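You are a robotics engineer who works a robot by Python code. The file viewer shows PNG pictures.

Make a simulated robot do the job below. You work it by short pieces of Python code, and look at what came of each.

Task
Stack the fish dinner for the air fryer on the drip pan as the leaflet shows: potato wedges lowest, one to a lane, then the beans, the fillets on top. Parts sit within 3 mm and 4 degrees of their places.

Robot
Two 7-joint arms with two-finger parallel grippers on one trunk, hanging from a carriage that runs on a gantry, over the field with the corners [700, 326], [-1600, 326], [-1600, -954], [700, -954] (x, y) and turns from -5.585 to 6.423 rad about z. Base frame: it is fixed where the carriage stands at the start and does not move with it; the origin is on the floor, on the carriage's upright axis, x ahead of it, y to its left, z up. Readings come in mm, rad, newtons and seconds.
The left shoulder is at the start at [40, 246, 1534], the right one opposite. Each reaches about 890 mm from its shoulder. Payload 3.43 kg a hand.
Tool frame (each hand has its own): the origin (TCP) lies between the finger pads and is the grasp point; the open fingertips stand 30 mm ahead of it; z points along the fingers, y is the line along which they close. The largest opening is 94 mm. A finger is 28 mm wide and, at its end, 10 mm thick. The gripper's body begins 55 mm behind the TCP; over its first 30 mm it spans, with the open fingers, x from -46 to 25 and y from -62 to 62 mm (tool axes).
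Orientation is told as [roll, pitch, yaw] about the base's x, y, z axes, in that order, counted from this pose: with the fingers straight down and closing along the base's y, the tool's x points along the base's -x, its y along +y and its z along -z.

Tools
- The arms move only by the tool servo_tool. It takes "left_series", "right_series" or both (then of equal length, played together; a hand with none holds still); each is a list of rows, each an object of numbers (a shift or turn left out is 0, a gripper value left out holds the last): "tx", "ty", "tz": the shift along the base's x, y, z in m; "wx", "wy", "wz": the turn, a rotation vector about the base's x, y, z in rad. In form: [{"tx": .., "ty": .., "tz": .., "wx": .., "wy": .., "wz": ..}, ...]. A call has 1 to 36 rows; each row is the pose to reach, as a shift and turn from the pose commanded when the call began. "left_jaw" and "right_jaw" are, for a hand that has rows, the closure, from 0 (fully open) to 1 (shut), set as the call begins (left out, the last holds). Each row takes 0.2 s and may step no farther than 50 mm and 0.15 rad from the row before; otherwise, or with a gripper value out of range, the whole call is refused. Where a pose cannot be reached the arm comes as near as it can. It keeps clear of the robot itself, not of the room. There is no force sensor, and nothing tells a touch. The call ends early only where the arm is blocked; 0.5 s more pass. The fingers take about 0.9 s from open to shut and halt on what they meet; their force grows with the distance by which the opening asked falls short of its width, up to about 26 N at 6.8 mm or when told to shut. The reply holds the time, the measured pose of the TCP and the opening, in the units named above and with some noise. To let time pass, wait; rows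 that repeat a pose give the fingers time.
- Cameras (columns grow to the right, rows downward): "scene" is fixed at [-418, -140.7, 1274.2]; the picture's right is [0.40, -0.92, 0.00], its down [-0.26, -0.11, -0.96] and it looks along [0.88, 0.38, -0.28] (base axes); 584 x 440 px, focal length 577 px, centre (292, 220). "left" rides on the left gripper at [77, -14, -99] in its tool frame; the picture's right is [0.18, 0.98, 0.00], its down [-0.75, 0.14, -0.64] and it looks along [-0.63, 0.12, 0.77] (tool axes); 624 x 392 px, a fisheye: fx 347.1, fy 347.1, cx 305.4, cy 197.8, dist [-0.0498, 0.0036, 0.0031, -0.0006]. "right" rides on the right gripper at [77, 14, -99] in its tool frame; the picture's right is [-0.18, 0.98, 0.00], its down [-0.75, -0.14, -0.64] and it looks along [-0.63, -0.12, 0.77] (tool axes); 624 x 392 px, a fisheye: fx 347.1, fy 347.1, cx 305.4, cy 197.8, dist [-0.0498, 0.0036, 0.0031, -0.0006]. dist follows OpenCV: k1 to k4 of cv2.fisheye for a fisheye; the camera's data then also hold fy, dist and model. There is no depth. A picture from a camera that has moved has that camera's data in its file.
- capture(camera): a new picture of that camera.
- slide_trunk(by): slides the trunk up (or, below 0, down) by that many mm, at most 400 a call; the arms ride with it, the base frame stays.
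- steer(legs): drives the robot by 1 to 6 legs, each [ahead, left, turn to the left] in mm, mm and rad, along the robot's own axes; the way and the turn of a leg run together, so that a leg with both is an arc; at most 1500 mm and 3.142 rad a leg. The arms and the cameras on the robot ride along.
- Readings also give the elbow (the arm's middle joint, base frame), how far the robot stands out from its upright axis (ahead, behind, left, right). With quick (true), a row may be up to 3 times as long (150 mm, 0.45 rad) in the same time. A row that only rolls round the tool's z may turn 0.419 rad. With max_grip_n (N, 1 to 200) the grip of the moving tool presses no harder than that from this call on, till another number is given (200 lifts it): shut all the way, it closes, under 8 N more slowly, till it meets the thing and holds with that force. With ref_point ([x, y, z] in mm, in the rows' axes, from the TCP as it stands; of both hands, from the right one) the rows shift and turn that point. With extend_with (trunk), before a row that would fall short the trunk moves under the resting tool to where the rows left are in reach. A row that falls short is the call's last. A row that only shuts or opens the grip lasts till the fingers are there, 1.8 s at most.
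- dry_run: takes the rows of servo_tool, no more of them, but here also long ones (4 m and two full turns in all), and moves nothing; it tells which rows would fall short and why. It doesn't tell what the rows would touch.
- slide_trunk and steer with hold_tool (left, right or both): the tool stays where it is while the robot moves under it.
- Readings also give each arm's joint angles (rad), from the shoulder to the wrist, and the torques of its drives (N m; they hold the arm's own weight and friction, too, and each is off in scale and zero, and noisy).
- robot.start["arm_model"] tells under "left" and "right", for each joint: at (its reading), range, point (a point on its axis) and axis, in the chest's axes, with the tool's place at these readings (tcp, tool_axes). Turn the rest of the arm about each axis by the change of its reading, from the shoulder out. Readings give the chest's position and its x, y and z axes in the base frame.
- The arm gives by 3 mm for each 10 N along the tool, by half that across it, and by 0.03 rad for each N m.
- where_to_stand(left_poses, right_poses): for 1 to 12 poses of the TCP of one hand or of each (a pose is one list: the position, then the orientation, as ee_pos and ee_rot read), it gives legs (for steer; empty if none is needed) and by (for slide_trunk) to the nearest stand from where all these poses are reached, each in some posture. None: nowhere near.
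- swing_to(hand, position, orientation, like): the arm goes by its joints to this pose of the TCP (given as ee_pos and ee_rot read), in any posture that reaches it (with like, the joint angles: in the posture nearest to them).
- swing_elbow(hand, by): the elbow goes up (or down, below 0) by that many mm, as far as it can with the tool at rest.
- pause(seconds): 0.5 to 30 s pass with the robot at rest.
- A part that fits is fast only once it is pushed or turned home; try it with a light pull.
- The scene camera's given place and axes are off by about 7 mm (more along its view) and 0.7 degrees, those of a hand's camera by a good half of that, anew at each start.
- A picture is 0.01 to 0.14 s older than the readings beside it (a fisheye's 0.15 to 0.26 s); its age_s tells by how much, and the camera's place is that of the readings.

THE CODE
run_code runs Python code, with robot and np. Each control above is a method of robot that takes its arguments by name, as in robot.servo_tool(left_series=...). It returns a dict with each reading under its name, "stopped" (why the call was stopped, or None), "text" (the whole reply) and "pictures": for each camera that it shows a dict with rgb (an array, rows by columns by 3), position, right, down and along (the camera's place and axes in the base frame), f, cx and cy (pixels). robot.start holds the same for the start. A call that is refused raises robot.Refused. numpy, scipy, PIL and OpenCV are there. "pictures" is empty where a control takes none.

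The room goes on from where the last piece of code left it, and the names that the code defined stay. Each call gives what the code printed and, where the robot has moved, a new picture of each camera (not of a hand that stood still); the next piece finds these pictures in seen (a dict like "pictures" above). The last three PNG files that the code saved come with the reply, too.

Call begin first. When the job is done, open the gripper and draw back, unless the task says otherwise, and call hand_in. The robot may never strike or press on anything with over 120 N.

Request:
begin()

```text
The code runs in /workdir/runs/start0.
time: 0.0
left_ee_pos: [349.3, 304.7, 1152.7]
left_ee_rot: [-0.001, 0.0, 0.002]
left_finger_gap: 94.0
left_joint angles: [1.101, 1.133, -1.412, 2.142, -1.447, -0.309, 2.546]
left_joint torques: [14.8, 6.13, 7.14, 0.4, 0.01, -0.05, -0.02]
left_elbow: [194.3, 538.2, 1458.1]
right_ee_pos: [529.3, -34.4, 1132.5]
right_ee_rot: [-0.002, 0.0, 0.0]
right_finger_gap: 94.1
right_joint angles: [0.442, -0.154, -0.436, 1.407, 0.187, -1.874, 0.279]
right_joint torques: [13.32, -5.34, 0.65, 9.87, 0.04, -0.09, 0.04]
right_elbow: [206.0, -182.2, 1243.6]
trunk travel left (down, up): [-767.0, 14.0]
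robot x, y, heading: [1.1, 1.5, 0.001]
stands out: [577.0, 94.0, 612.0, 312.0]
chest position: [-0.0, 0.4, 1533.3]
chest axes: [[1.0, 0.0, 0.0], [0.0, 1.0, 0.0], [0.0, 0.0, 1.0]]
at 0 s; pictures: scene, right, left
```

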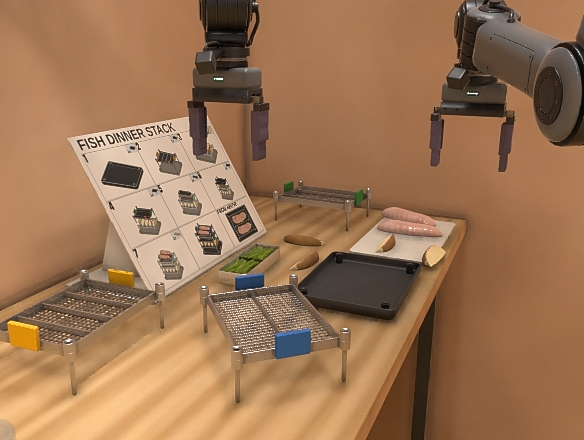

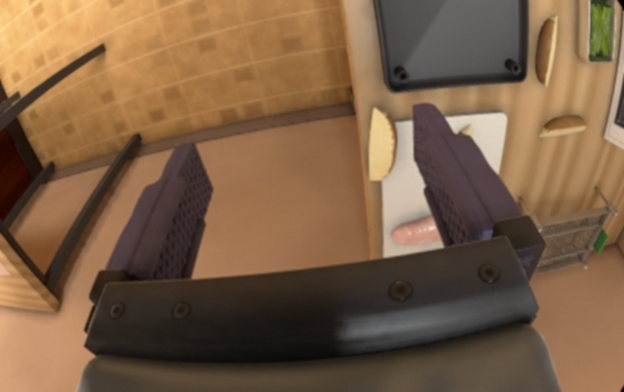

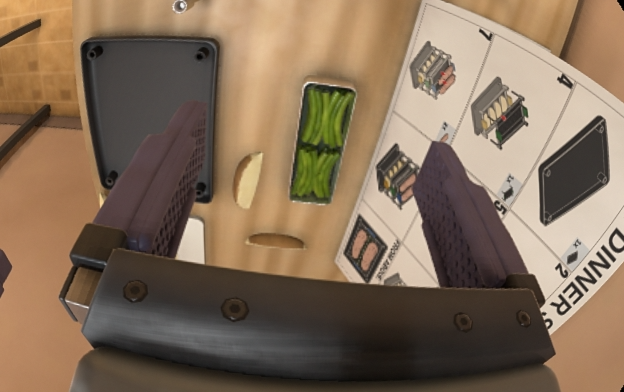

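```python
import cv2, json
from PIL import Image
print(robot.start.keys())
for k,v in robot.start['pictures'].items():
    print(k, {a:(b if a!='rgb' else b.shape) for a,b in v.items()})
print(robot.start['arm_model'])
def save(img,name,scale=2,box=None):
    im=img if isinstance(img,np.ndarray) else img['rgb']
    if box: im=im[box[1]:box[3],box[0]:box[2]]
    im=cv2.resize(im,None,fx=scale,fy=scale,interpolation=cv2.INTER_CUBIC)
    Image.fromarray(im).save(name)
P=robot.start['pictures']
save(P['scene'],'s.png',3)
save(P['scene'],'s2.png',6,(60,110,280,300))
save(P['left'],'l.png',3)
```

```text
dict_keys(['stopped', 'text', 'time', 'left_ee_pos', 'left_ee_rot', 'left_finger_gap', 'left_joint angles', 'left_joint torques', 'left_elbow', 'right_ee_pos', 'right_ee_rot', 'right_finger_gap', 'right_joint angles', 'right_joint torques', 'right_elbow', 'trunk travel left (down, up)', 'robot x, y, heading', 'stands out', 'chest position', 'chest axes', 'pictures', 'arm_model'])
scene {'position': array([-418. , -140.7, 1274.2]), 'right': array([ 0.3962, -0.9182,  0.    ]), 'down': array([-0.2567, -0.1108, -0.9601]), 'along': array([ 0.8816,  0.3804, -0.2796]), 'f': 576.9, 'cx': 292.0, 'cy': 220.0, 'age_s': 0.055, 'rgb': (440, 584, 3)}
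right {'position': array([ 452.1,  -18.6, 1231.6]), 'right': array([ 1.844e-01,  9.828e-01, -1.000e-04]), 'down': array([ 0.753 , -0.1412,  0.6427]), 'along': array([ 0.6317, -0.1186, -0.7661]), 'f': 347.1, 'cx': 305.4, 'cy': 197.8, 'fy': 347.1, 'dist': array([-0.0498,  0.0036,  0.0031, -0.0006]), 'model': 'fisheye', 'age_s': 0.196, 'rgb': (392, 624, 3)}
left {'position': array([ 270.8,  289.5, 1251.8]), 'right': array([-1.839e-01,  9.829e-01, -6.000e-04]), 'down': array([0.7541, 0.1415, 0.6413]), 'along': array([ 0.6305,  0.1174, -0.7673]), 'f': 347.1, 'cx': 305.4, 'cy': 197.8, 'fy': 347.1, 'dist': array([-0.0498,  0.0036,  0.0031, -0.0006]), 'model': 'fisheye', 'age_s': 0.211, 'rgb': (392, 624, 3)}
{'left': {'at': [1.1006, 1.13202, -1.41162, 2.14204, -1.44723, -0.30945, 2.54644], 'range': [[-1.15192, 2.96706], [-0.40143, 2.56563], [-2.56563, 2.56563], [0.03491, 2.51327], [-1.46608, 1.46608], [-2.00713, 2.00713], [-3.00197, 3.00197]], 'point': [[40.0, 173.2, 0.0], [40.0, 246.2, 0.0], [78.5, 338.2, -19.5], [195.5, 539.8, -73.4], [369.0, 318.1, -116.3], [349.3, 304.7, -190.7], [349.3, 304.8, -245.7]], 'axis': [[0.0, -1.0, 0.0], [0.453, 0.0, 0.8915], [-0.3787, -0.9053, 0.1924], [-0.3194, -0.0673, -0.9452], [-0.7883, -0.5347, 0.3044], [-0.5613, 0.8276, 0.0003], [0.0001, -0.0002, 1.0]], 'slides': [False, False, False, False, False, False, False], 'tcp': [349.3, 304.8, -380.7], 'tool_axes': [[-1.0, -0.0009, 0.0001], [-0.0009, 1.0, 0.0002], [-0.0001, 0.0002, -1.0]]}, 'right': {'at': [0.44244, -0.15359, -0.43703, 1.40708, 0.18745, -1.87536, 0.27925], 'range': [[-1.15192, 2.96706], [-0.40143, 2.56563], [-2.56563, 2.56563], [0.03491, 2.51327], [-1.46608, 1.46608], [-2.00713, 2.00713], [-3.00197, 3.00197]], 'point': [[40.0, -173.2, 0.0], [40.0, -246.2, 0.0], [83.0, -230.6, -90.8],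 [208.1, -181.3, -288.6], [457.5, -54.8, -235.0], [529.2, -34.3, -211.5], [529.2, -34.3, -266.5]], 'axis': [[0.0, -1.0, 0.0], [-0.9037, 0.0, -0.4281], [0.4231, 0.153, -0.8931], [0.4419, -0.8953, 0.056], [0.2884, 0.0827, -0.9539], [0.2758, -0.9612, 0.0], [0.0002, 0.0, -1.0]], 'slides': [False, False, False, False, False, False, False], 'tcp': [529.2, -34.2, -401.5], 'tool_axes': [[-1.0, -0.0001, -0.0002], [-0.0001, 1.0, 0.0], [0.0002, 0.0, -1.0]]}}
at 0 s; pictures: s.png, s2.png, l.png
```

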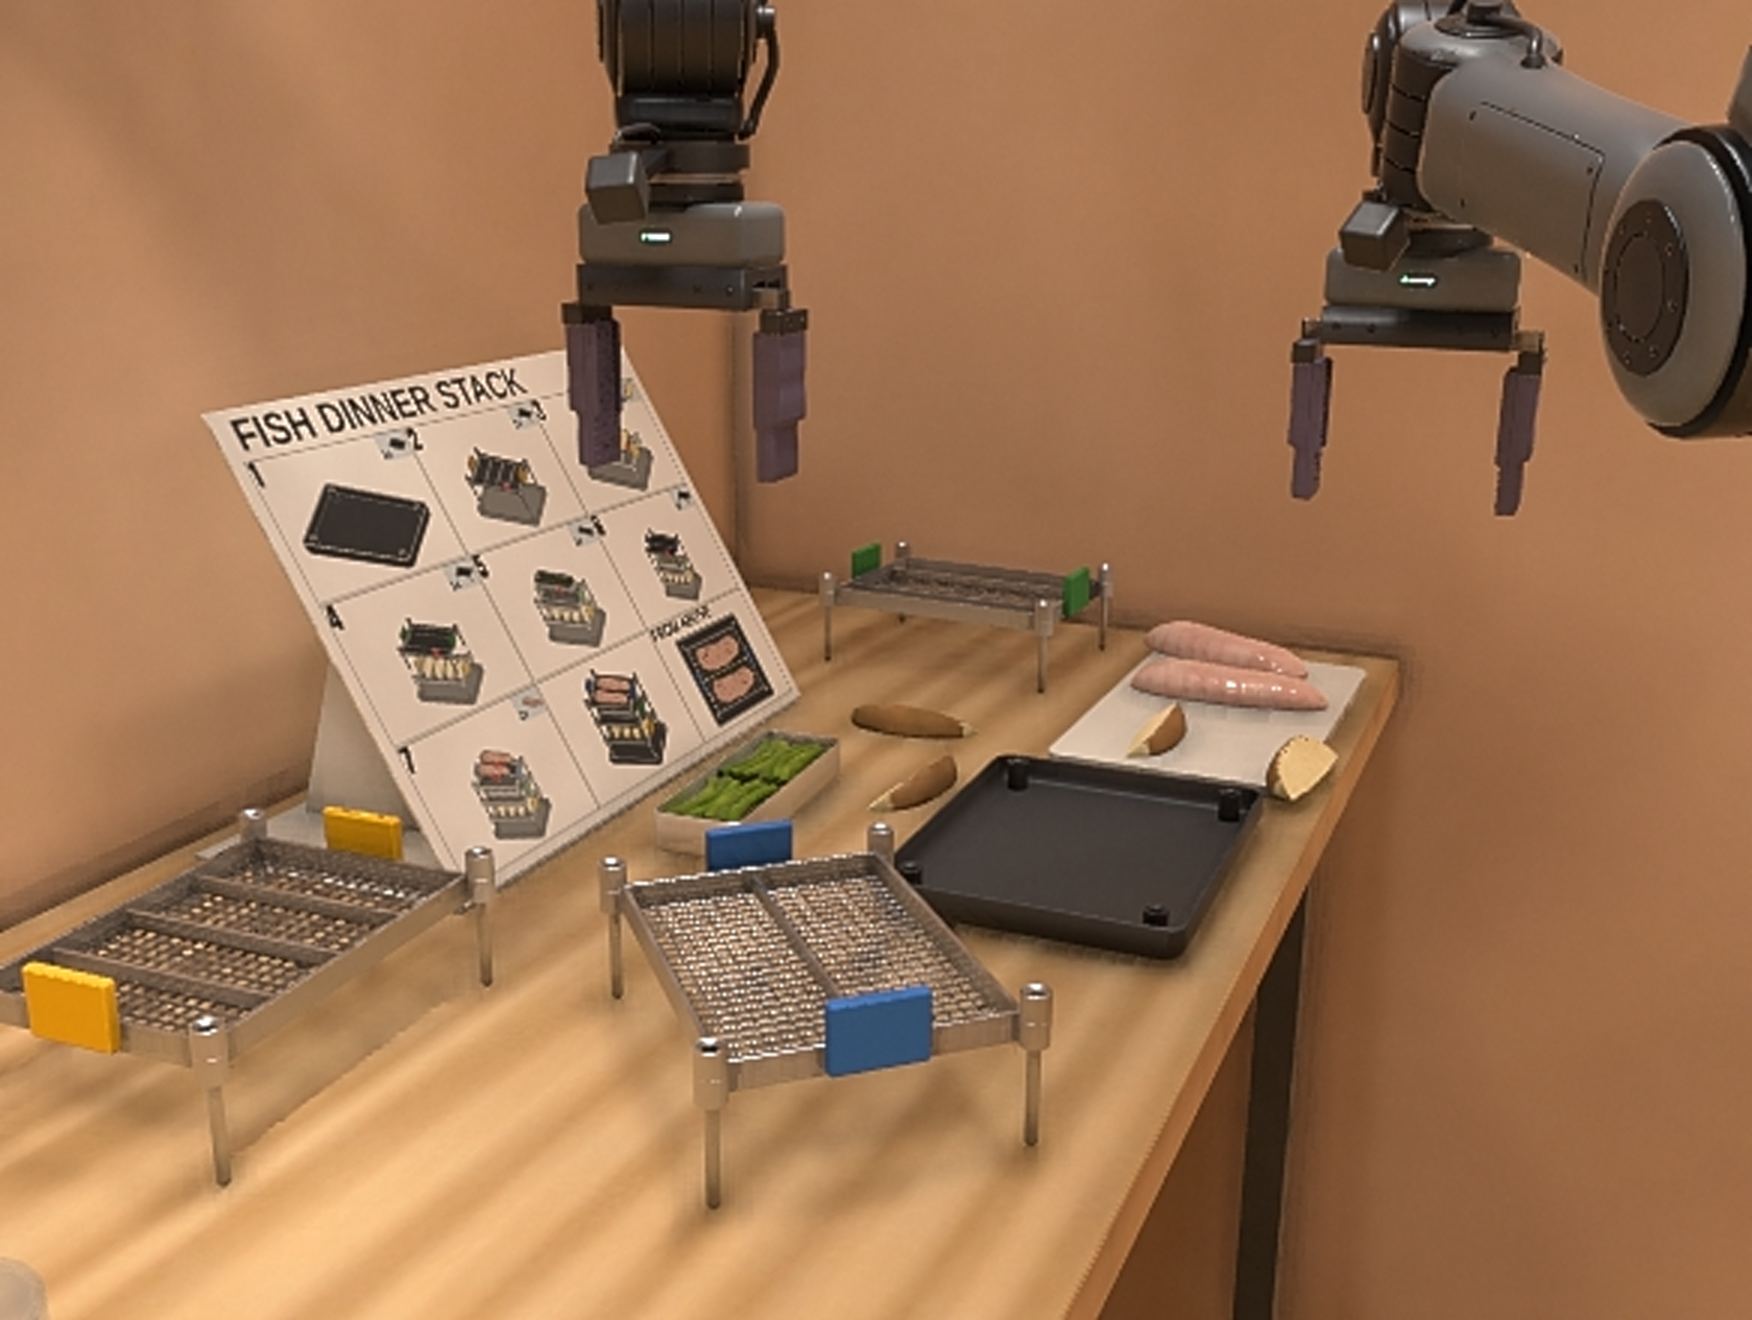

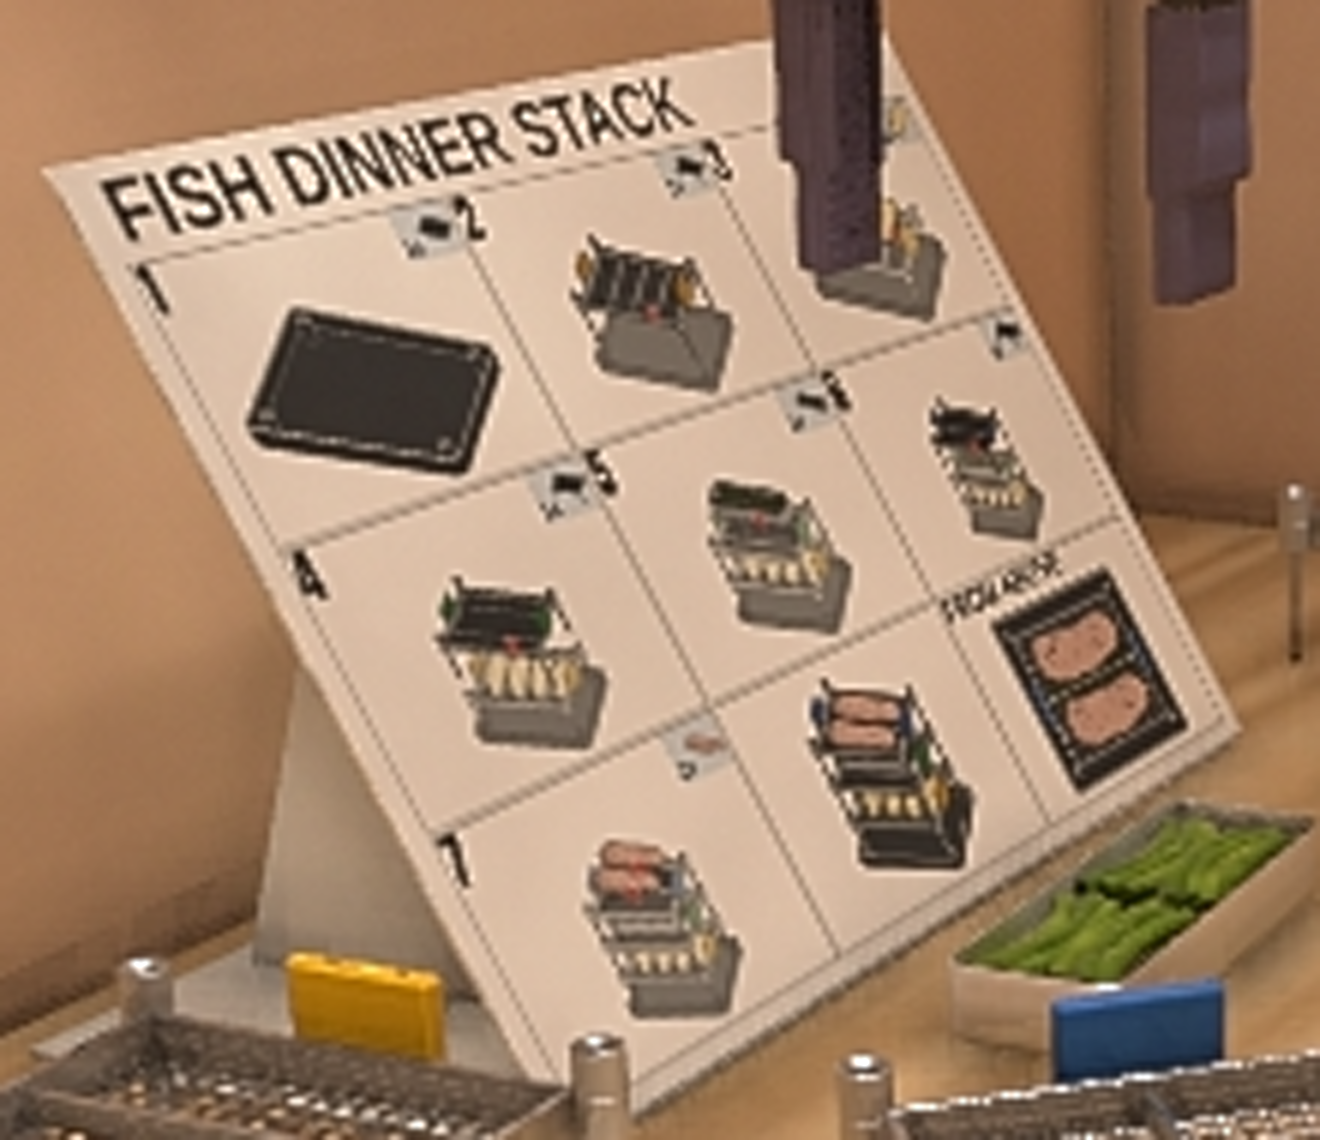

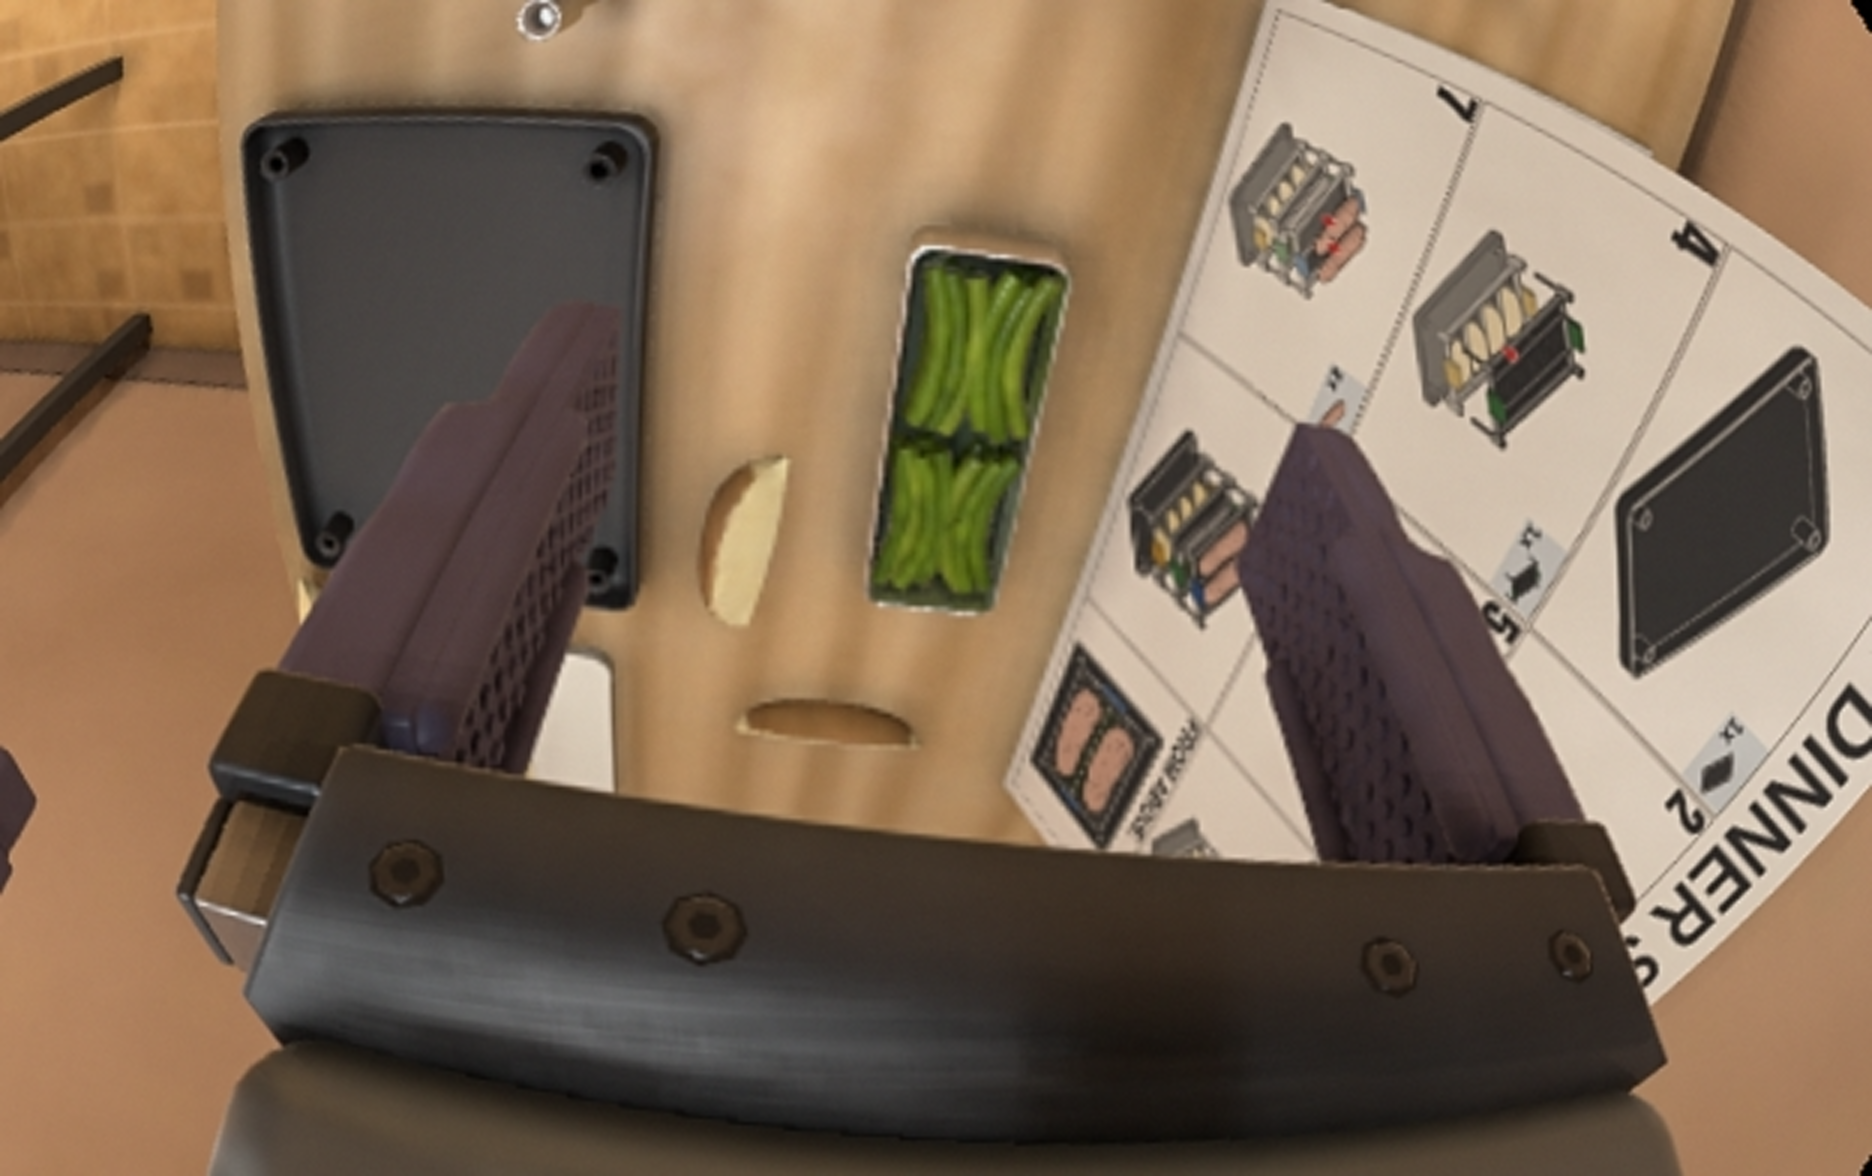

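```python
from scipy.spatial.transform import Rotation as Rot
from scipy.optimize import least_squares
import time
def camR(p):
    M=np.array([p['right'],p['down'],p['along']]).T
    U,S,Vt=np.linalg.svd(M); return U@Vt
def ray(p,u,v):
    x=(u-p['cx'])/p['f']; y=(v-p['cy'])/p.get('fy',p['f'])
    if p.get('model')=='fisheye':
        k=p['dist']; td=np.hypot(x,y); t=td
        for _ in range(12):
            f=t*(1+k[0]*t**2+k[1]*t**4+k[2]*t**6+k[3]*t**8)-td
            df=1+3*k[0]*t**2+5*k[1]*t**4+7*k[2]*t**6+9*k[3]*t**8
            t-=f/df
        s=np.sin(t)/max(td,1e-9); d=np.array([x*s,y*s,np.cos(t)])
    else:
        d=np.array([x,y,1.]); d/=np.linalg.norm(d)
    return camR(p)@d
def proj(p,X):
    X=np.asarray(X,float); c=(X-p['position'])@camR(p)
    if p.get('model')=='fisheye':
        k=p['dist']; r=np.hypot(c[...,0],c[...,1]); t=np.arctan2(r,c[...,2])
        td=t*(1+k[0]*t**2+k[1]*t**4+k[2]*t**6+k[3]*t**8)
        td=np.where(t>1.45,10,td)
        s=td/np.maximum(r,1e-9)
        return np.stack([p['cx']+p['f']*c[...,0]*s,p['cy']+p['fy']*c[...,1]*s],-1)
    return np.stack([p['cx']+p['f']*c[...,0]/c[...,2],p['cy']+p['f']*c[...,1]/c[...,2]],-1)
def onz(p,u,v,z):
    d=ray(p,u,v); return p['position']+d*(z-p['position'][2])/d[2]
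def tri(obs):
    A=np.zeros((3,3));b=np.zeros(3)
    for p,u,v in obs:
        d=ray(p,u,v); M=np.eye(3)-np.outer(d,d); A+=M;b+=M@p['position']
    X=np.linalg.solve(A,b)
    return X,[np.round(proj(p,X)-[u,v],1) for p,u,v in obs]
def ortho(p,z,x0,x1,y0,y1,s=2,grid=50,name=None):
    # picture: right=+x, up=+y
    xs=x0+(np.arange(int((x1-x0)*s))+.5)/s; ys=y1-(np.arange(int((y1-y0)*s))+.5)/s
    X,Y=np.meshgrid(xs,ys); uv=proj(p,np.stack([X,Y,np.full_like(X,z)],-1)).astype(np.float32)
    im=cv2.remap(p['rgb'],uv[...,0],uv[...,1],cv2.INTER_CUBIC)
    if grid:
        ov=im.copy()
        for x in np.arange(np.ceil(x0/grid)*grid,x1,grid):
            c=int((x-x0)*s); cv2.line(ov,(c,0),(c,im.shape[0]),(0,255,255),1)
        for y in np.arange(np.ceil(y0/grid)*grid,y1,grid):
            r=int((y1-y)*s); cv2.line(ov,(0,r),(im.shape[1],r),(0,255,255),1)
        im=cv2.addWeighted(im,0.7,ov,0.3,0)
        for x in np.arange(np.ceil(x0/grid)*grid,x1,grid):
            cv2.putText(im,str(int(x)),(int((x-x0)*s)+2,12),0,0.42,(255,255,0),1)
        for y in np.arange(np.ceil(y0/grid)*grid,y1,grid):
            cv2.putText(im,str(int(y)),(2,int((y1-y)*s)-2),0,0.42,(255,255,0),1)
    if name: Image.fromarray(im).save(name)
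    return im
S0,L0,R0=P['scene'],P['left'],P['right']
print('pan sock', tri([(S0,1155/3,912/3),(L0,277/3,163/3)]))
print('pan sock', tri([(S0,1232/3,795/3),(L0,330/3,543/3),(R0,399,73)]))
print('pan sock', tri([(S0,1016/3,763/3),(L0,597/3,575/3),(R0,509,64)]))
print('blue post', tri([(S0,880/3,827/3),(L0,540/3,19/3)]))
print('leaflet corner', tri([(S0,800/3,695/3),(L0,1005/3,782/3),(R0,604,138)]))
print('leaflet corner', tri([(S0,497/3,888/3),(L0,1270/3,-8/3)]))
print('wedge tip', tri([(S0,870/3,808/3),(L0,788/3,457/3),(R0,557,16)]))
```

```text
pan sock (array([391.49134374,  53.58539293, 898.78042437]), [array([-1. ,  0.8]), array([-1.3,  1. ])])
pan sock (array([583.15498884,  55.46287961, 896.57173431]), [array([-1.1,  0.5]), array([-1.2, -0.6]), array([0.3, 1.8])])
pan sock (array([580.9076181 , 194.490341  , 895.57101609]), [array([-1.1,  1.9]), array([-3.1,  0.3]), array([2.7, 1.9])])
blue post (array([325.66448064, 182.36855523, 948.9759472 ]), [array([-2.7,  1.1]), array([-4.3,  2.4])])
leaflet corner (array([704.97060037, 414.86527555, 881.9381714 ]), [array([-3.4,  0.1]), array([-3.5,  1.6]), array([-1.1, -0.3])])
leaflet corner (array([283.97206796, 398.96542371, 900.04186417]), [array([-8.7, -1.9]), array([-13.3,   1.8])])
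wedge tip (array([518.58607881, 274.61979578, 877.32472281]), [array([-3.4,  0.5]), array([-3.8,  2.5]), array([-1.4, -0.6])])
at 0 s; pictures: none, as the robot has not moved
```

```python
ortho(S0,875,-200,1100,-100,700,1.3,100,'a.png')
ortho(L0,875,200,900,-50,600,2,50,'b.png')
ortho(R0,875,400,1100,-100,550,2,50,'c.png')
```

```text
at 0 s; pictures: a.png, b.png, c.png
```

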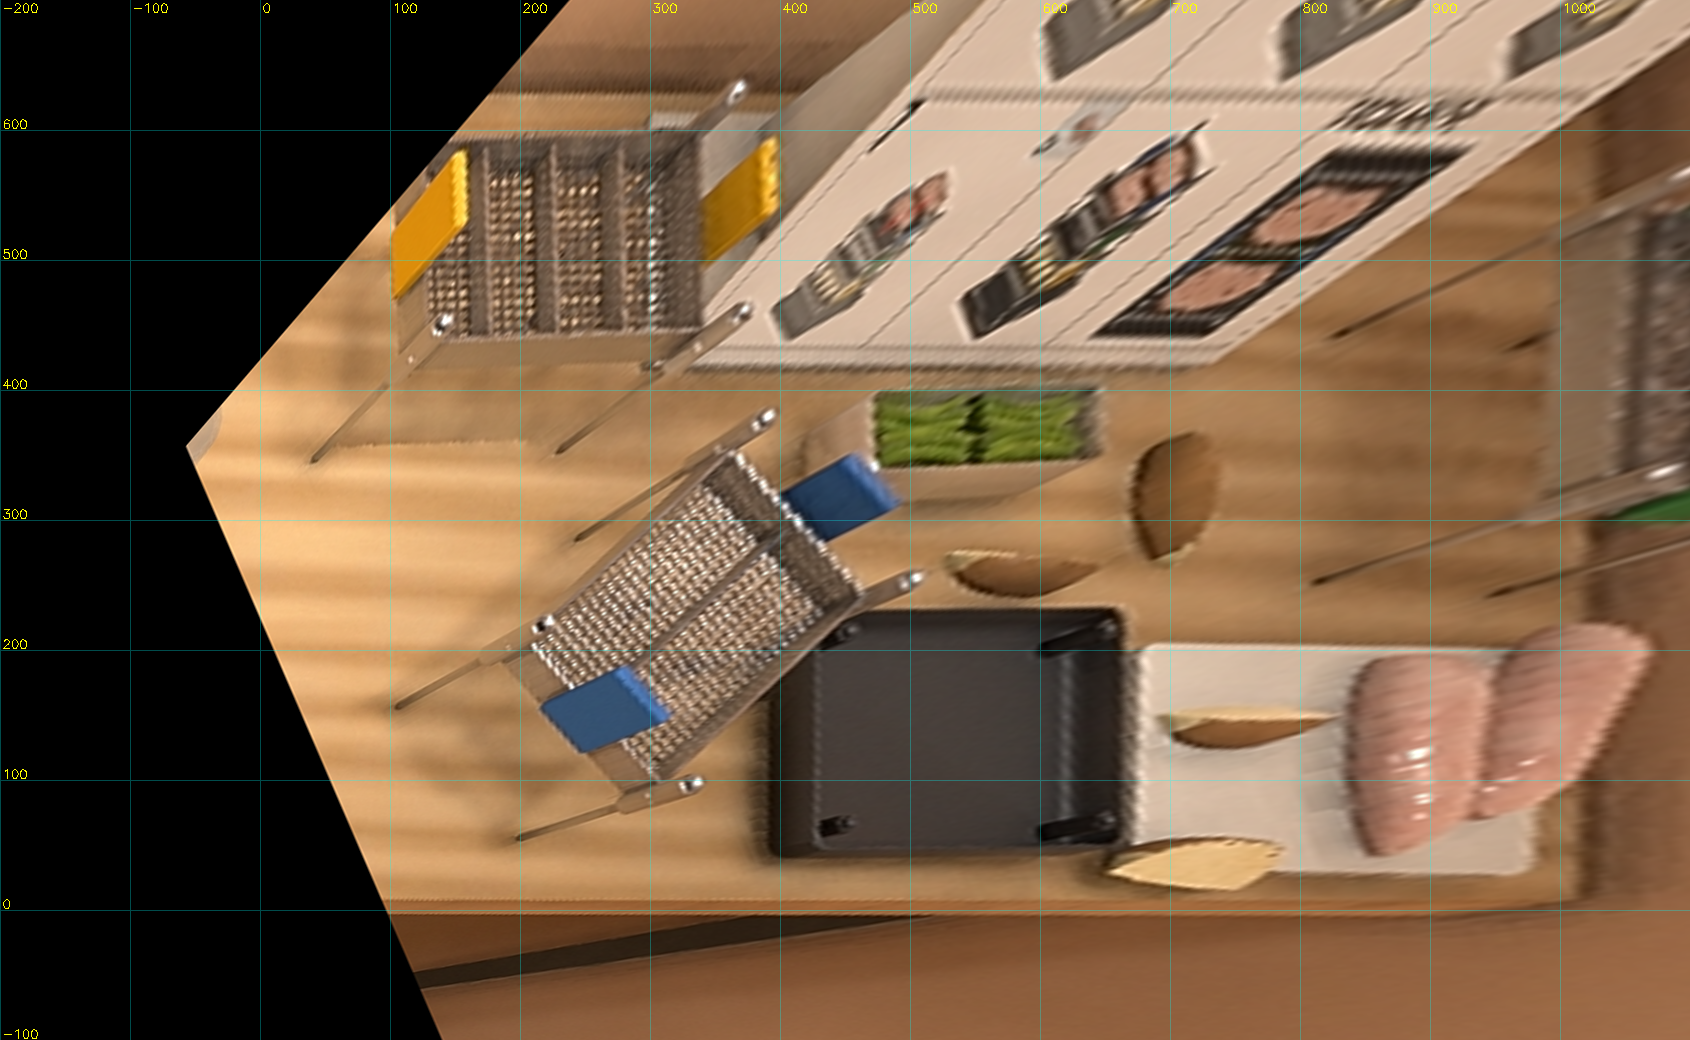

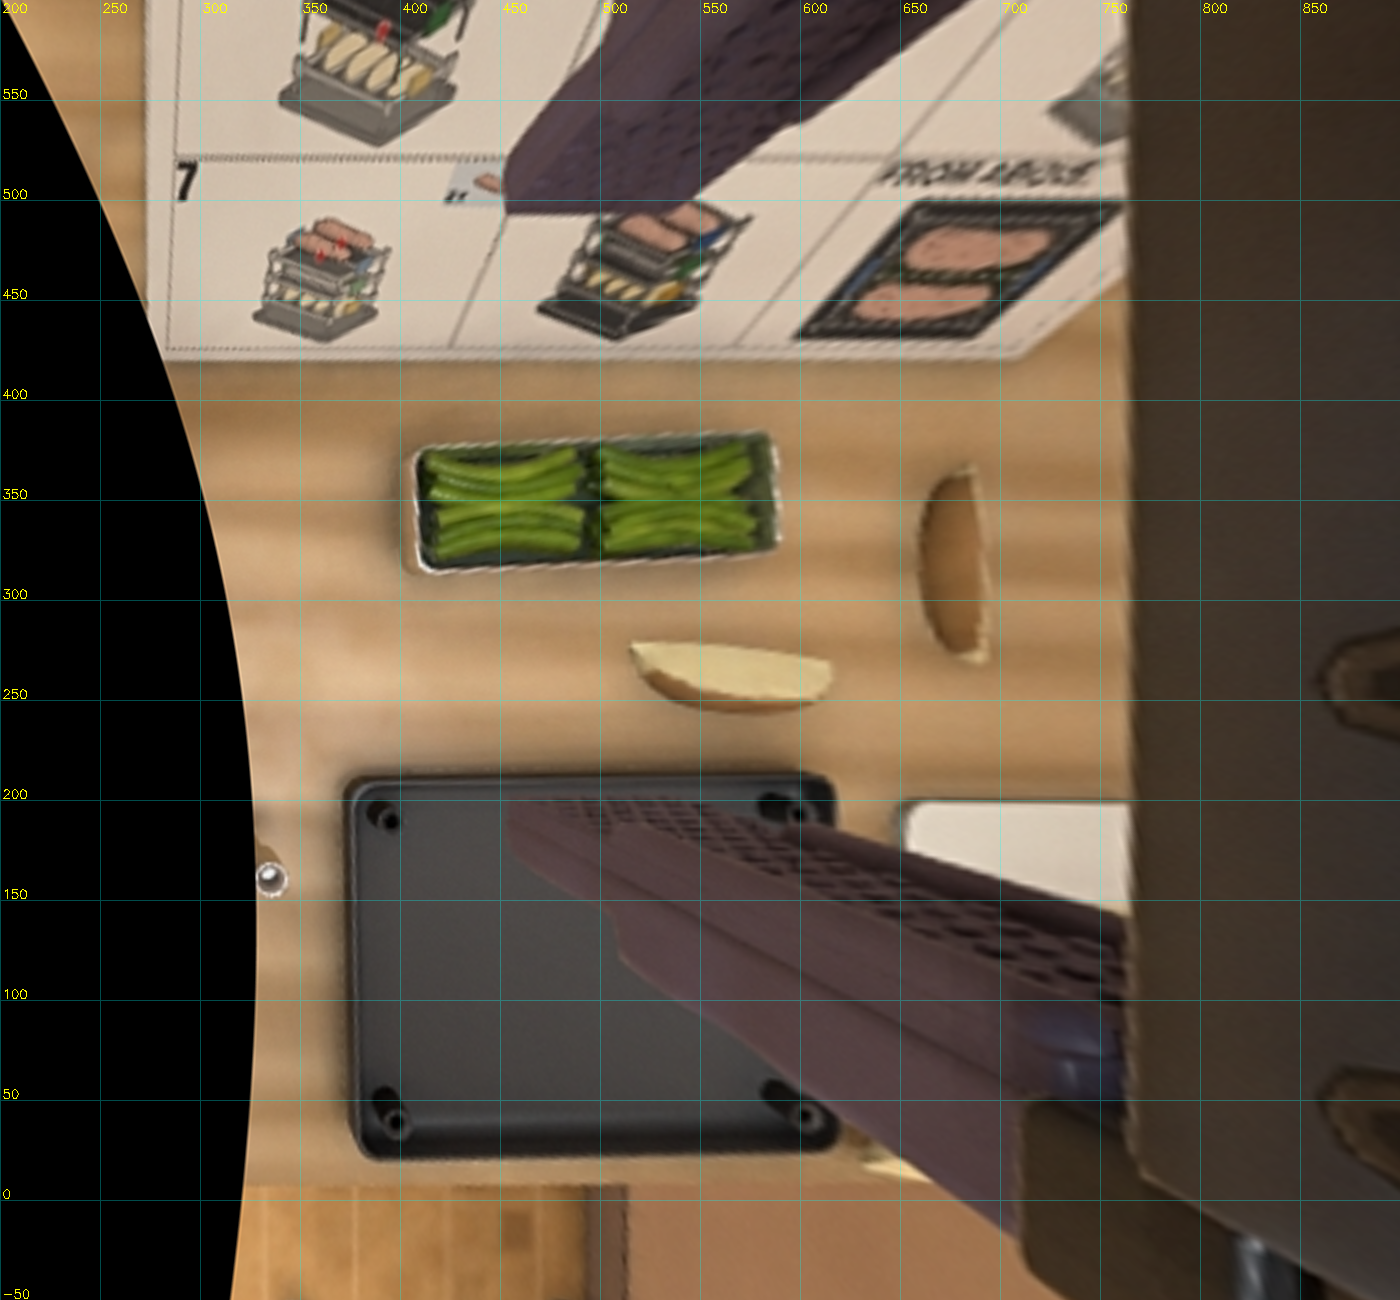

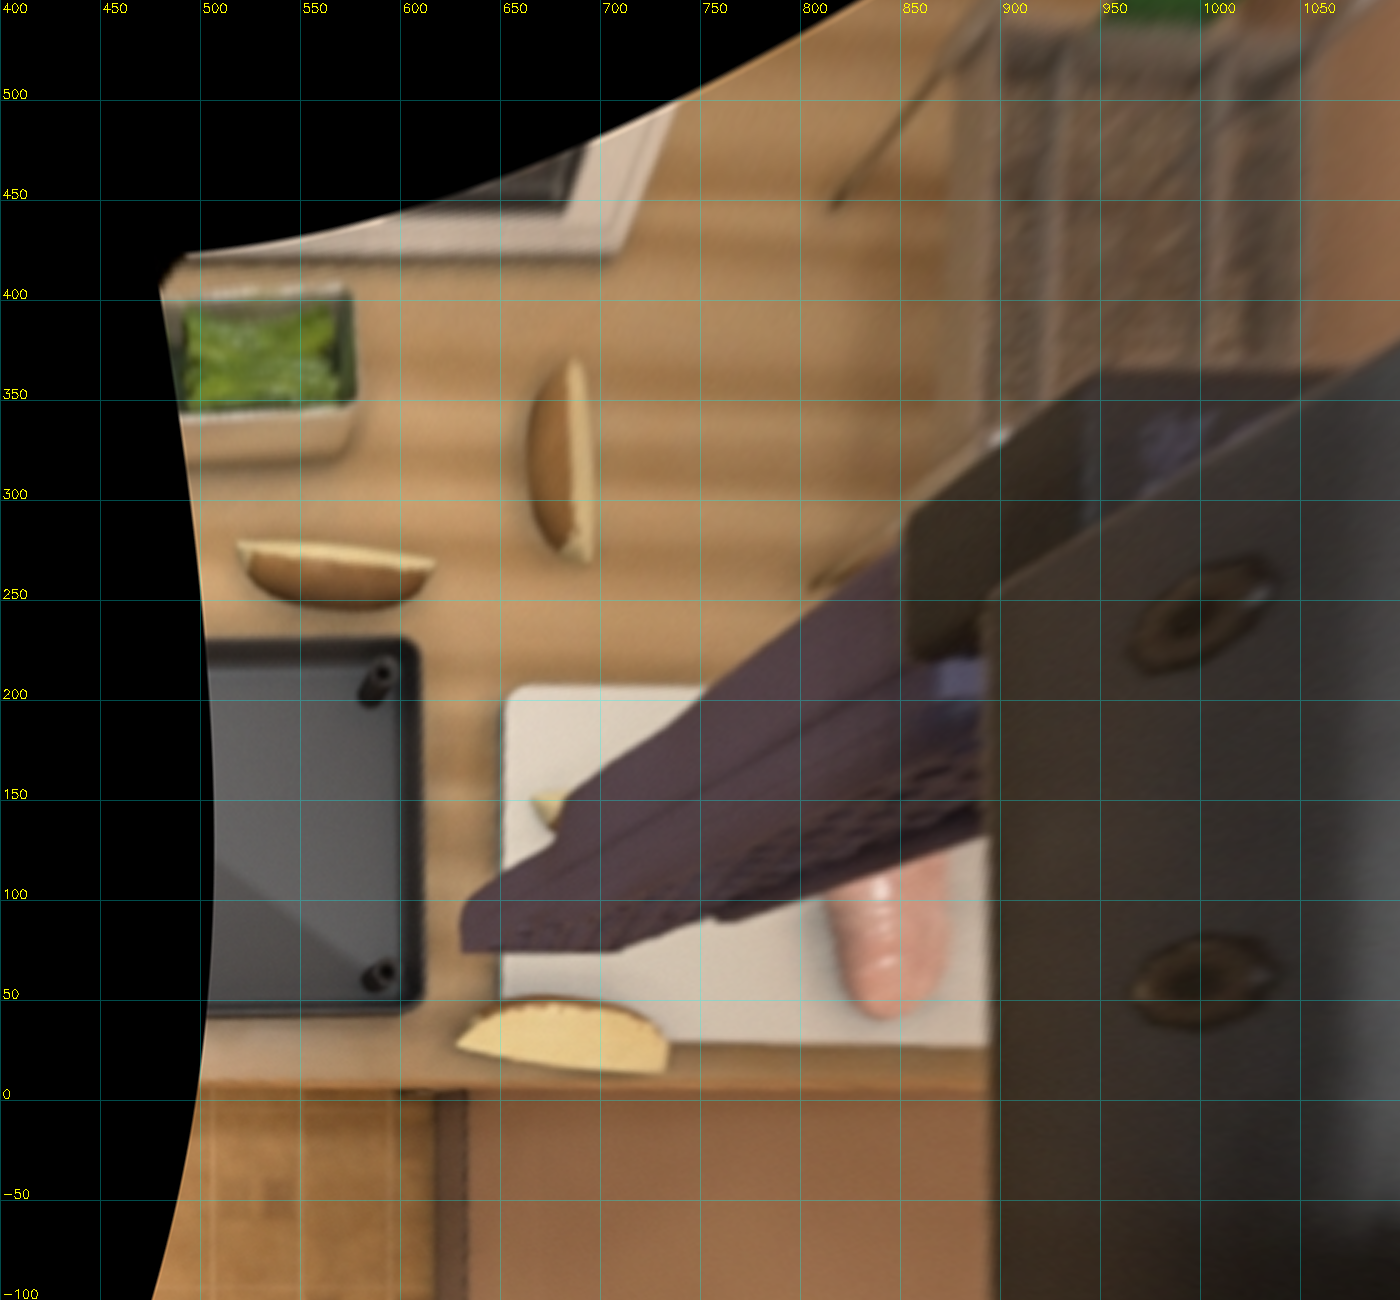

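```python
RD=np.diag([-1.,1,-1])
def Rrpy(r): return Rot.from_euler('xyz',r).as_matrix()@RD
def rpy(R): return Rot.from_matrix(R@RD).as_euler('xyz')
AM=robot.start['arm_model']
def fk(h,q,full=False):
    m=AM[h]; R=np.eye(3); t=np.zeros(3); pts=[]
    for i in range(7):
        p=np.array(m['point'][i]); a=np.array(m['axis'][i]); a=a/np.linalg.norm(a)
        pts.append(R@p+t)
        Ri=Rot.from_rotvec(a*(q[i]-m['at'][i])).as_matrix()
        t=R@(p-Ri@p)+t; R=R@Ri
    tcp=R@np.array(m['tcp'])+t; Rt=R@np.array(m['tool_axes']).T
    return (tcp,Rt,np.array(pts)) if full else (tcp,Rt)
def Rz(a): return Rot.from_rotvec([0,0,a]).as_matrix()
def iks(h,pos,R,base,n=25,seed=0):
    # base=(x,y,heading,chest z); returns list of (q, elbow, margin)
    B=Rz(base[2]); o=np.array([base[0],base[1],base[3]])
    p=B.T@(np.array(pos)-o); Rc=B.T@R
    rg=np.array(AM[h]['range']); rs=np.random.RandomState(seed); out=[]
    for k in range(n):
        q0=rg[:,0]+(rg[:,1]-rg[:,0])*(.15+.7*rs.rand(7))
        def f(q):
            a,b=fk(h,q); return np.r_[(a-p)/200,Rot.from_matrix(b@Rc.T).as_rotvec()]
        s=least_squares(f,q0,bounds=(rg[:,0],rg[:,1]),max_nfev=40)
        if s.cost<1e-6:
            out.append((s.x,B@fk(h,s.x,True)[2][3]+o,np.min(np.minimum(s.x-rg[:,0],rg[:,1]-s.x))))
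    return out
ST=dict(robot.start)
np.set_printoptions(precision=3,suppress=True,linewidth=160)
print(onz(S0,203/3,413/3,1100), [ (S0['position']+ray(S0,203/3,413/3)*(283-S0['position'][0])/ray(S0,203/3,413/3)[0])])
print(tri([(S0,740/3,400/3),(S0,740/3,580/3)])[0], onz(S0,742/3,585/3,875))
r=robot.capture(camera='scene'); print(r['text'])
```

```text
[ 515.637  779.626 1100.   ] [array([ 283.   ,  550.306, 1143.406])]
[-418.  -140.7 1274.2] [1027.933  624.659  875.   ]
taken
at 0 s; pictures: none, as the robot has not moved
```

```python
def show(r):
    print('t',r.get('time'),'stop',r.get('stopped'))
    for h in ('left','right'):
        if h+'_ee_pos' in r: print(h,r[h+'_ee_pos'],r[h+'_ee_rot'],'gap',r[h+'_finger_gap'],'elb',r.get(h+'_elbow'),'q',r.get(h+'_joint angles'))
    print(r.get('robot x, y, heading'),r.get('chest position'),r.get('stands out'))
def upd(r):
    for k,v in r.items():
        if k not in('pictures',): ST[k]=v
    return r
r=upd(robot.steer(legs=[[0,-350,0],[300,0,0],[0,0,np.pi/2]]))
print(r['text'])
```

```text
time: 7.6
left_ee_pos: [-10.3, -5.7, 1151.7]
left_ee_rot: [0.0, 0.0, 1.583]
left_finger_gap: 94.0
left_joint angles: [1.101, 1.133, -1.412, 2.143, -1.447, -0.309, 2.546]
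left_joint torques: [14.8, 5.41, 7.37, 1.11, -0.12, 0.11, 0.02]
left_elbow: [-244.4, -163.2, 1459.4]
right_ee_pos: [326.6, 179.6, 1131.9]
right_ee_rot: [-0.002, 0.0, 1.582]
right_finger_gap: 94.1
right_joint angles: [0.443, -0.154, -0.438, 1.407, 0.187, -1.876, 0.279]
right_joint torques: [12.56, -4.72, 1.05, 9.8, 0.07, -0.09, 0.03]
right_elbow: [476.6, -140.3, 1245.4]
trunk travel left (down, up): [-767.0, 14.0]
robot x, y, heading: [304.6, -355.0, 1.577]
stands out: [577.0, 94.0, 612.0, 312.0]
chest position: [298.9, -350.9, 1533.6]
chest axes: [[-0.0107, 0.9999, 0.0], [-0.9999, -0.0107, 0.0001], [0.0001, 0.0, 1.0]]
at 8 s; pictures: scene, right, left
```

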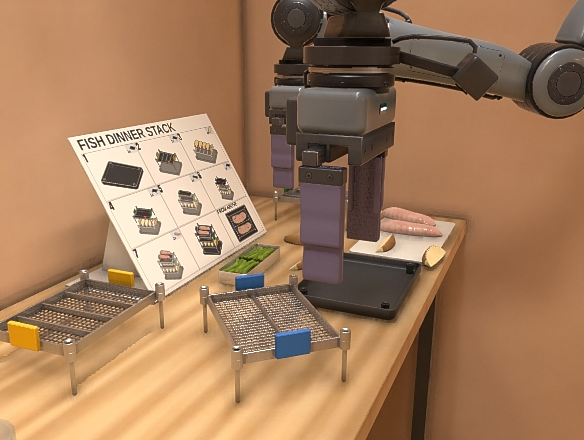

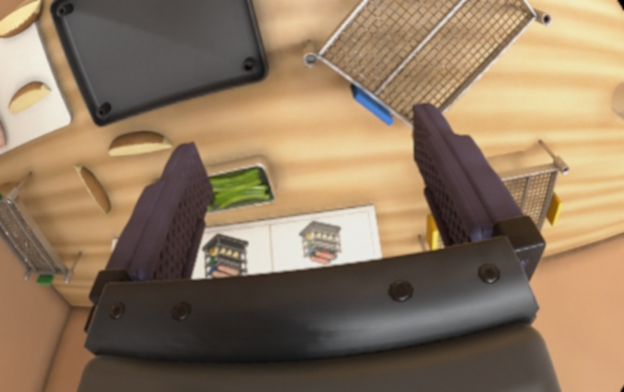

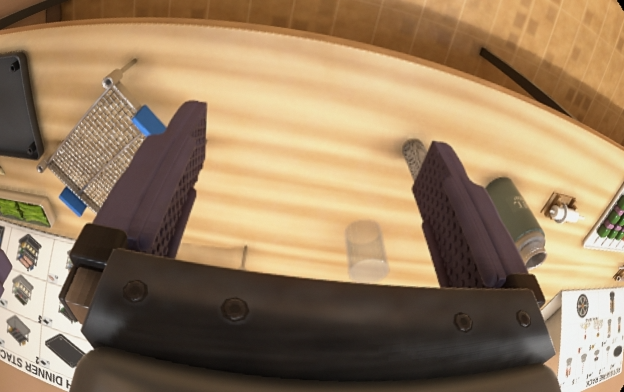

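```python
H=np.pi/2
for base in [(490,-300,H,1500),(490,-200,H,1500),(490,-300,H,1400)]:
    print(base)
    o=iks('right',[590,125,980],Rrpy([0,0,H]),base,n=14)
    for q,e,m in sorted(o,key=lambda t:t[1][2]): print(q.round(2),e.round(),round(m,2))
```

```text
(490, -300, 1.5707963267948966, 1500)
[ 0.05 -0.02 -0.37  1.62  0.03 -1.68  0.34] [ 719. -214. 1163.] 0.33
[ 0.05 -0.02 -0.35  1.62 -0.03 -1.68  0.38] [ 718. -214. 1163.] 0.33
[ 0.12 -0.14 -0.07  1.51 -1.09 -1.71  1.17] [ 688. -188. 1171.] 0.26
[ 0.26  0.02 -0.73  1.42  1.42 -1.76 -0.71] [ 723. -151. 1178.] 0.04
[ 0.18 -0.19  0.03  1.42 -1.43 -1.76  1.44] [ 673. -169. 1178.] 0.03
[ 0.76  0.37 -1.16  1.41 -1.46 -0.74  2.4 ] [ 832.  -27. 1271.] 0.0
[ 0.79  0.38 -1.22  1.41 -1.44 -0.7   2.42] [ 835.  -21. 1279.] 0.03
[ 0.85  0.39 -1.32  1.43 -1.39 -0.64  2.46] [ 839.  -11. 1292.] 0.07
(490, -200, 1.5707963267948966, 1500)
[-0.21  0.05 -0.37  1.89 -0.28 -1.68  0.65] [ 742. -202. 1162.] 0.33
[-0.16 -0.19 -0.05  1.79 -1.25 -1.78  1.27] [ 671. -182. 1167.] 0.21
[ 0.73  0.49 -1.36  1.75 -1.46 -0.75  2.71] [ 867.   55. 1271.] 0.0
[ 0.88  0.49 -1.57  1.77 -1.34 -0.65  2.77] [ 869.   82. 1302.] 0.12
(490, -300, 1.5707963267948966, 1400)
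[ 0.11  0.01 -0.42  1.85  0.13 -1.95  0.29] [ 725. -194. 1066.] 0.06
[ 0.07 -0.13 -0.23  1.84 -0.3  -1.96  0.52] [ 685. -207. 1068.] 0.05
[ 0.26  0.18 -0.72  1.81  0.78 -2.01 -0.05] [ 776. -151. 1080.] 0.0
[ 1.2   0.46 -1.56  1.7  -1.45 -0.35  2.79] [ 857.   37. 1285.] 0.01
[ 1.36  0.44 -1.79  1.73 -1.3  -0.23  2.85] [ 853.   52. 1328.] 0.15
at 8 s; pictures: none, as the robot has not moved
```

```python
def base():
    c=np.array(ST['chest position']); ax=np.array(ST['chest axes'])[0]
    return c[0],c[1],np.arctan2(ax[1],ax[0]),c[2]
def goto_base(x,y,hd=None,**kw):
    bx,by,bh,_=base()
    if hd is None: hd=bh
    d=Rz(bh).T@np.array([x-bx,y-by,0]); dh=(hd-bh+np.pi)%(2*np.pi)-np.pi
    if abs(dh)>1e-4:
        # arc: chord = S*v
        a=np.sin(dh)/dh; b=(1-np.cos(dh))/dh
        d[:2]=np.linalg.solve(np.array([[a,-b],[b,a]]),d[:2])
    r=upd(robot.steer(legs=[[float(d[0]),float(d[1]),float(dh)]],**kw)); return r
r=goto_base(450,-450,H); show(r)
r=upd(robot.swing_to(hand='left',position=[300,0,1180],orientation=[0,0,H],like=[0.3,0.0,-0.4,1.7,0.0,-1.9,0.35])); show(r)
```

```text
t 9.3 stop None
left [141.3, -101.3, 1152.9] [0.0, 0.001, 1.574] gap 94.0 elb [-93.1, -253.3, 1460.2] q [1.101, 1.133, -1.412, 2.142, -1.447, -0.309, 2.546]
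right [480.0, 79.8, 1132.7] [0.0, 0.0, 1.575] gap 94.1 elb [630.4, -242.5, 1242.5] q [0.442, -0.154, -0.436, 1.407, 0.187, -1.874, 0.279]
[447.2, -449.0, 1.578] [448.5, -449.3, 1533.1] [577.0, 94.0, 612.0, 312.0]
t 11.8 stop None
left [299.7, 1.0, 1180.7] [0.0, -0.001, 1.568] gap 94.0 elb [55.1, -101.8, 1550.0] q [1.66, 0.529, -1.969, 1.824, -1.211, -0.012, 2.843]
right [480.9, 79.0, 1132.0] [0.0, 0.0, 1.575] gap 94.1 elb [629.8, -242.6, 1244.7] q [0.443, -0.152, -0.44, 1.405, 0.197, -1.874, 0.272]
[447.7, -449.3, 1.578] [449.0, -449.5, 1533.5] [577.0, 94.0, 467.0, 312.0]
at 12 s; pictures: scene, right, left
```

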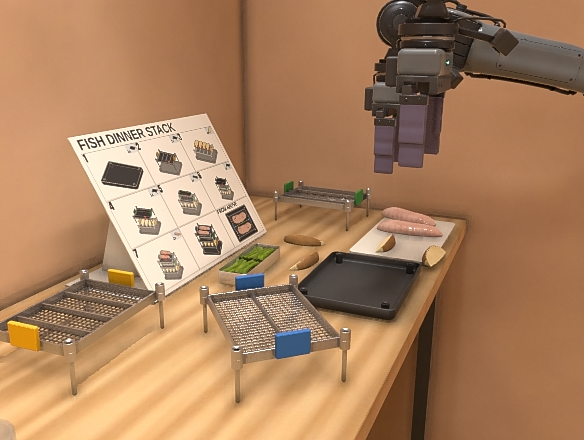

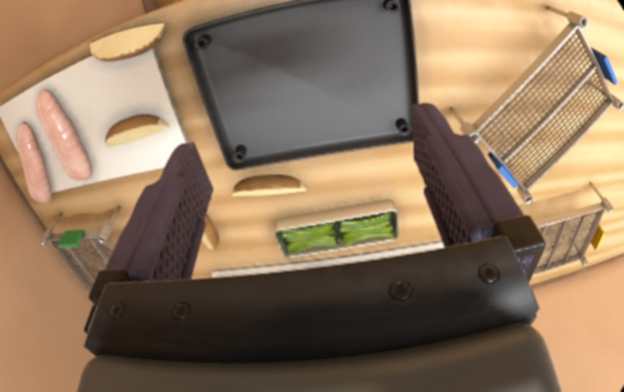

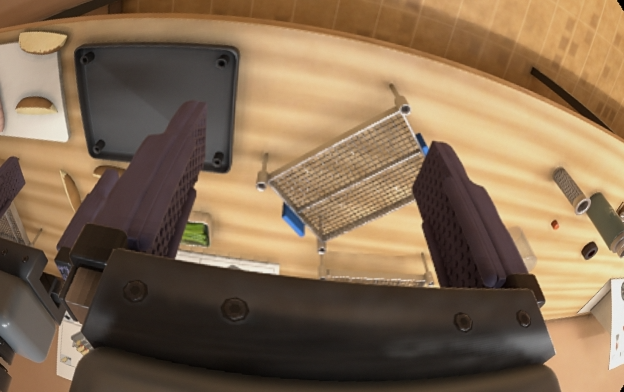

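```python
def pose(h): return np.array(ST[h+'_ee_pos'],float),Rrpy(ST[h+'_ee_rot'])
def row(d,w): return dict(tx=float(d[0])/1000,ty=float(d[1])/1000,tz=float(d[2])/1000,wx=float(w[0]),wy=float(w[1]),wz=float(w[2]))
LAST={}
def servo(**kw):
    r=upd(robot.servo_tool(**kw))
    for k,v in r['pictures'].items(): LAST[k]=v
    if r['stopped']: print('STOPPED',r['stopped'])
    return r
def rel(left=None,right=None,step=35,wstep=0.12,hold=0,dry=False,**kw):
    # left/right = (d, w)
    D={h:(np.array(v[0],float),np.array(v[1],float)) for h,v in (('left',left),('right',right)) if v is not None}
    n=int(max(1,max(np.ceil(max(np.linalg.norm(d)/step,np.linalg.norm(w)/wstep)) for d,w in D.values())))
    if dry:
        n=min(n,36)
        return robot.dry_run(**{h+'_series':[row(d*i/n,w*i/n) for i in range(1,n+1)] for h,(d,w) in D.items()})
    i0=0
    while i0<n:
        m=min(36-hold,n-i0)
        ser={h+'_series':[row(d*i/n,w*i/n) for i in list(range(1,m+1))+[m]*hold] for h,(d,w) in D.items()}
        r=servo(**ser,**kw); i0+=m
        if r['stopped']: break
    return r
def move(left=None,right=None,**kw):
    D={}
    for h,v in (('left',left),('right',right)):
        if v is None: continue
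        p,R=pose(h); Rt=R if v[1] is None else (v[1] if np.shape(v[1])==(3,3) else Rrpy(v[1]))
        D[h]=(np.array(v[0],float)-p,Rot.from_matrix(Rt@R.T).as_rotvec())
    return rel(**D,**kw)
def tilt(yaw,t,side=0):
    # t>0: fingers lean forward (away from camera side), t<0 camera looks more downward
    return Rz(yaw)@Rot.from_rotvec([side,0,0]).as_matrix()@Rot.from_rotvec([0,-t,0]).as_matrix()@RD
CAMP={'left':np.array([77,-14,-99.]),'right':np.array([77,14,-99.])}
PICS=[]
def cap(h,tag=''):
    r=robot.capture(camera=h); p=dict(r['pictures'][h]); p['cam']=h; p['tag']=tag
    if h!='scene':
        p['tcp'],p['Rt']=pose(h)
    PICS.append(p); p['id']=len(PICS)-1
    return p
r=move(right=([680,-60,1130],[0,0,H])); show(r)
R=tilt(H,0.5); print(R[:,2])
c=np.array([493,420+138*.45,875+138*.89])+np.array([0,-.87,.5])*300
t=c-R@CAMP['left']; print(t)
print(move(left=(t,R),dry=True)['text'])
print(robot.capture(camera='left').keys())
```

```text
t 13.5 stop None
left [299.5, 1.1, 1180.7] [0.0, -0.001, 1.568] gap 94.0 elb [54.6, -103.4, 1545.8] q [1.662, 0.529, -1.969, 1.826, -1.213, -0.01, 2.843]
right [558.6, 25.1, 1130.9] [0.001, -0.002, 1.575] gap 94.1 elb [638.1, -310.4, 1213.3] q [0.211, -0.147, -0.178, 1.724, -0.267, -1.97, 0.454]
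[447.7, -449.3, 1.578] [447.8, -450.1, 1532.4] [526.0, 94.0, 467.0, 311.0]
[ 0.     0.479 -0.878]
[ 479.     336.137 1097.855]
left hand would fall short: row 10, 11, 12 (row 10: joint 3 at its end (1 is at the shoulder); short by 28.0 mm and 0.035 rad; no clear posture reaches the last pose from here; with extend_with the robot looks for a place from which the rows are in reach)
dict_keys(['stopped', 'text', 'taken', 'pictures'])
at 14 s; pictures: scene, right
```

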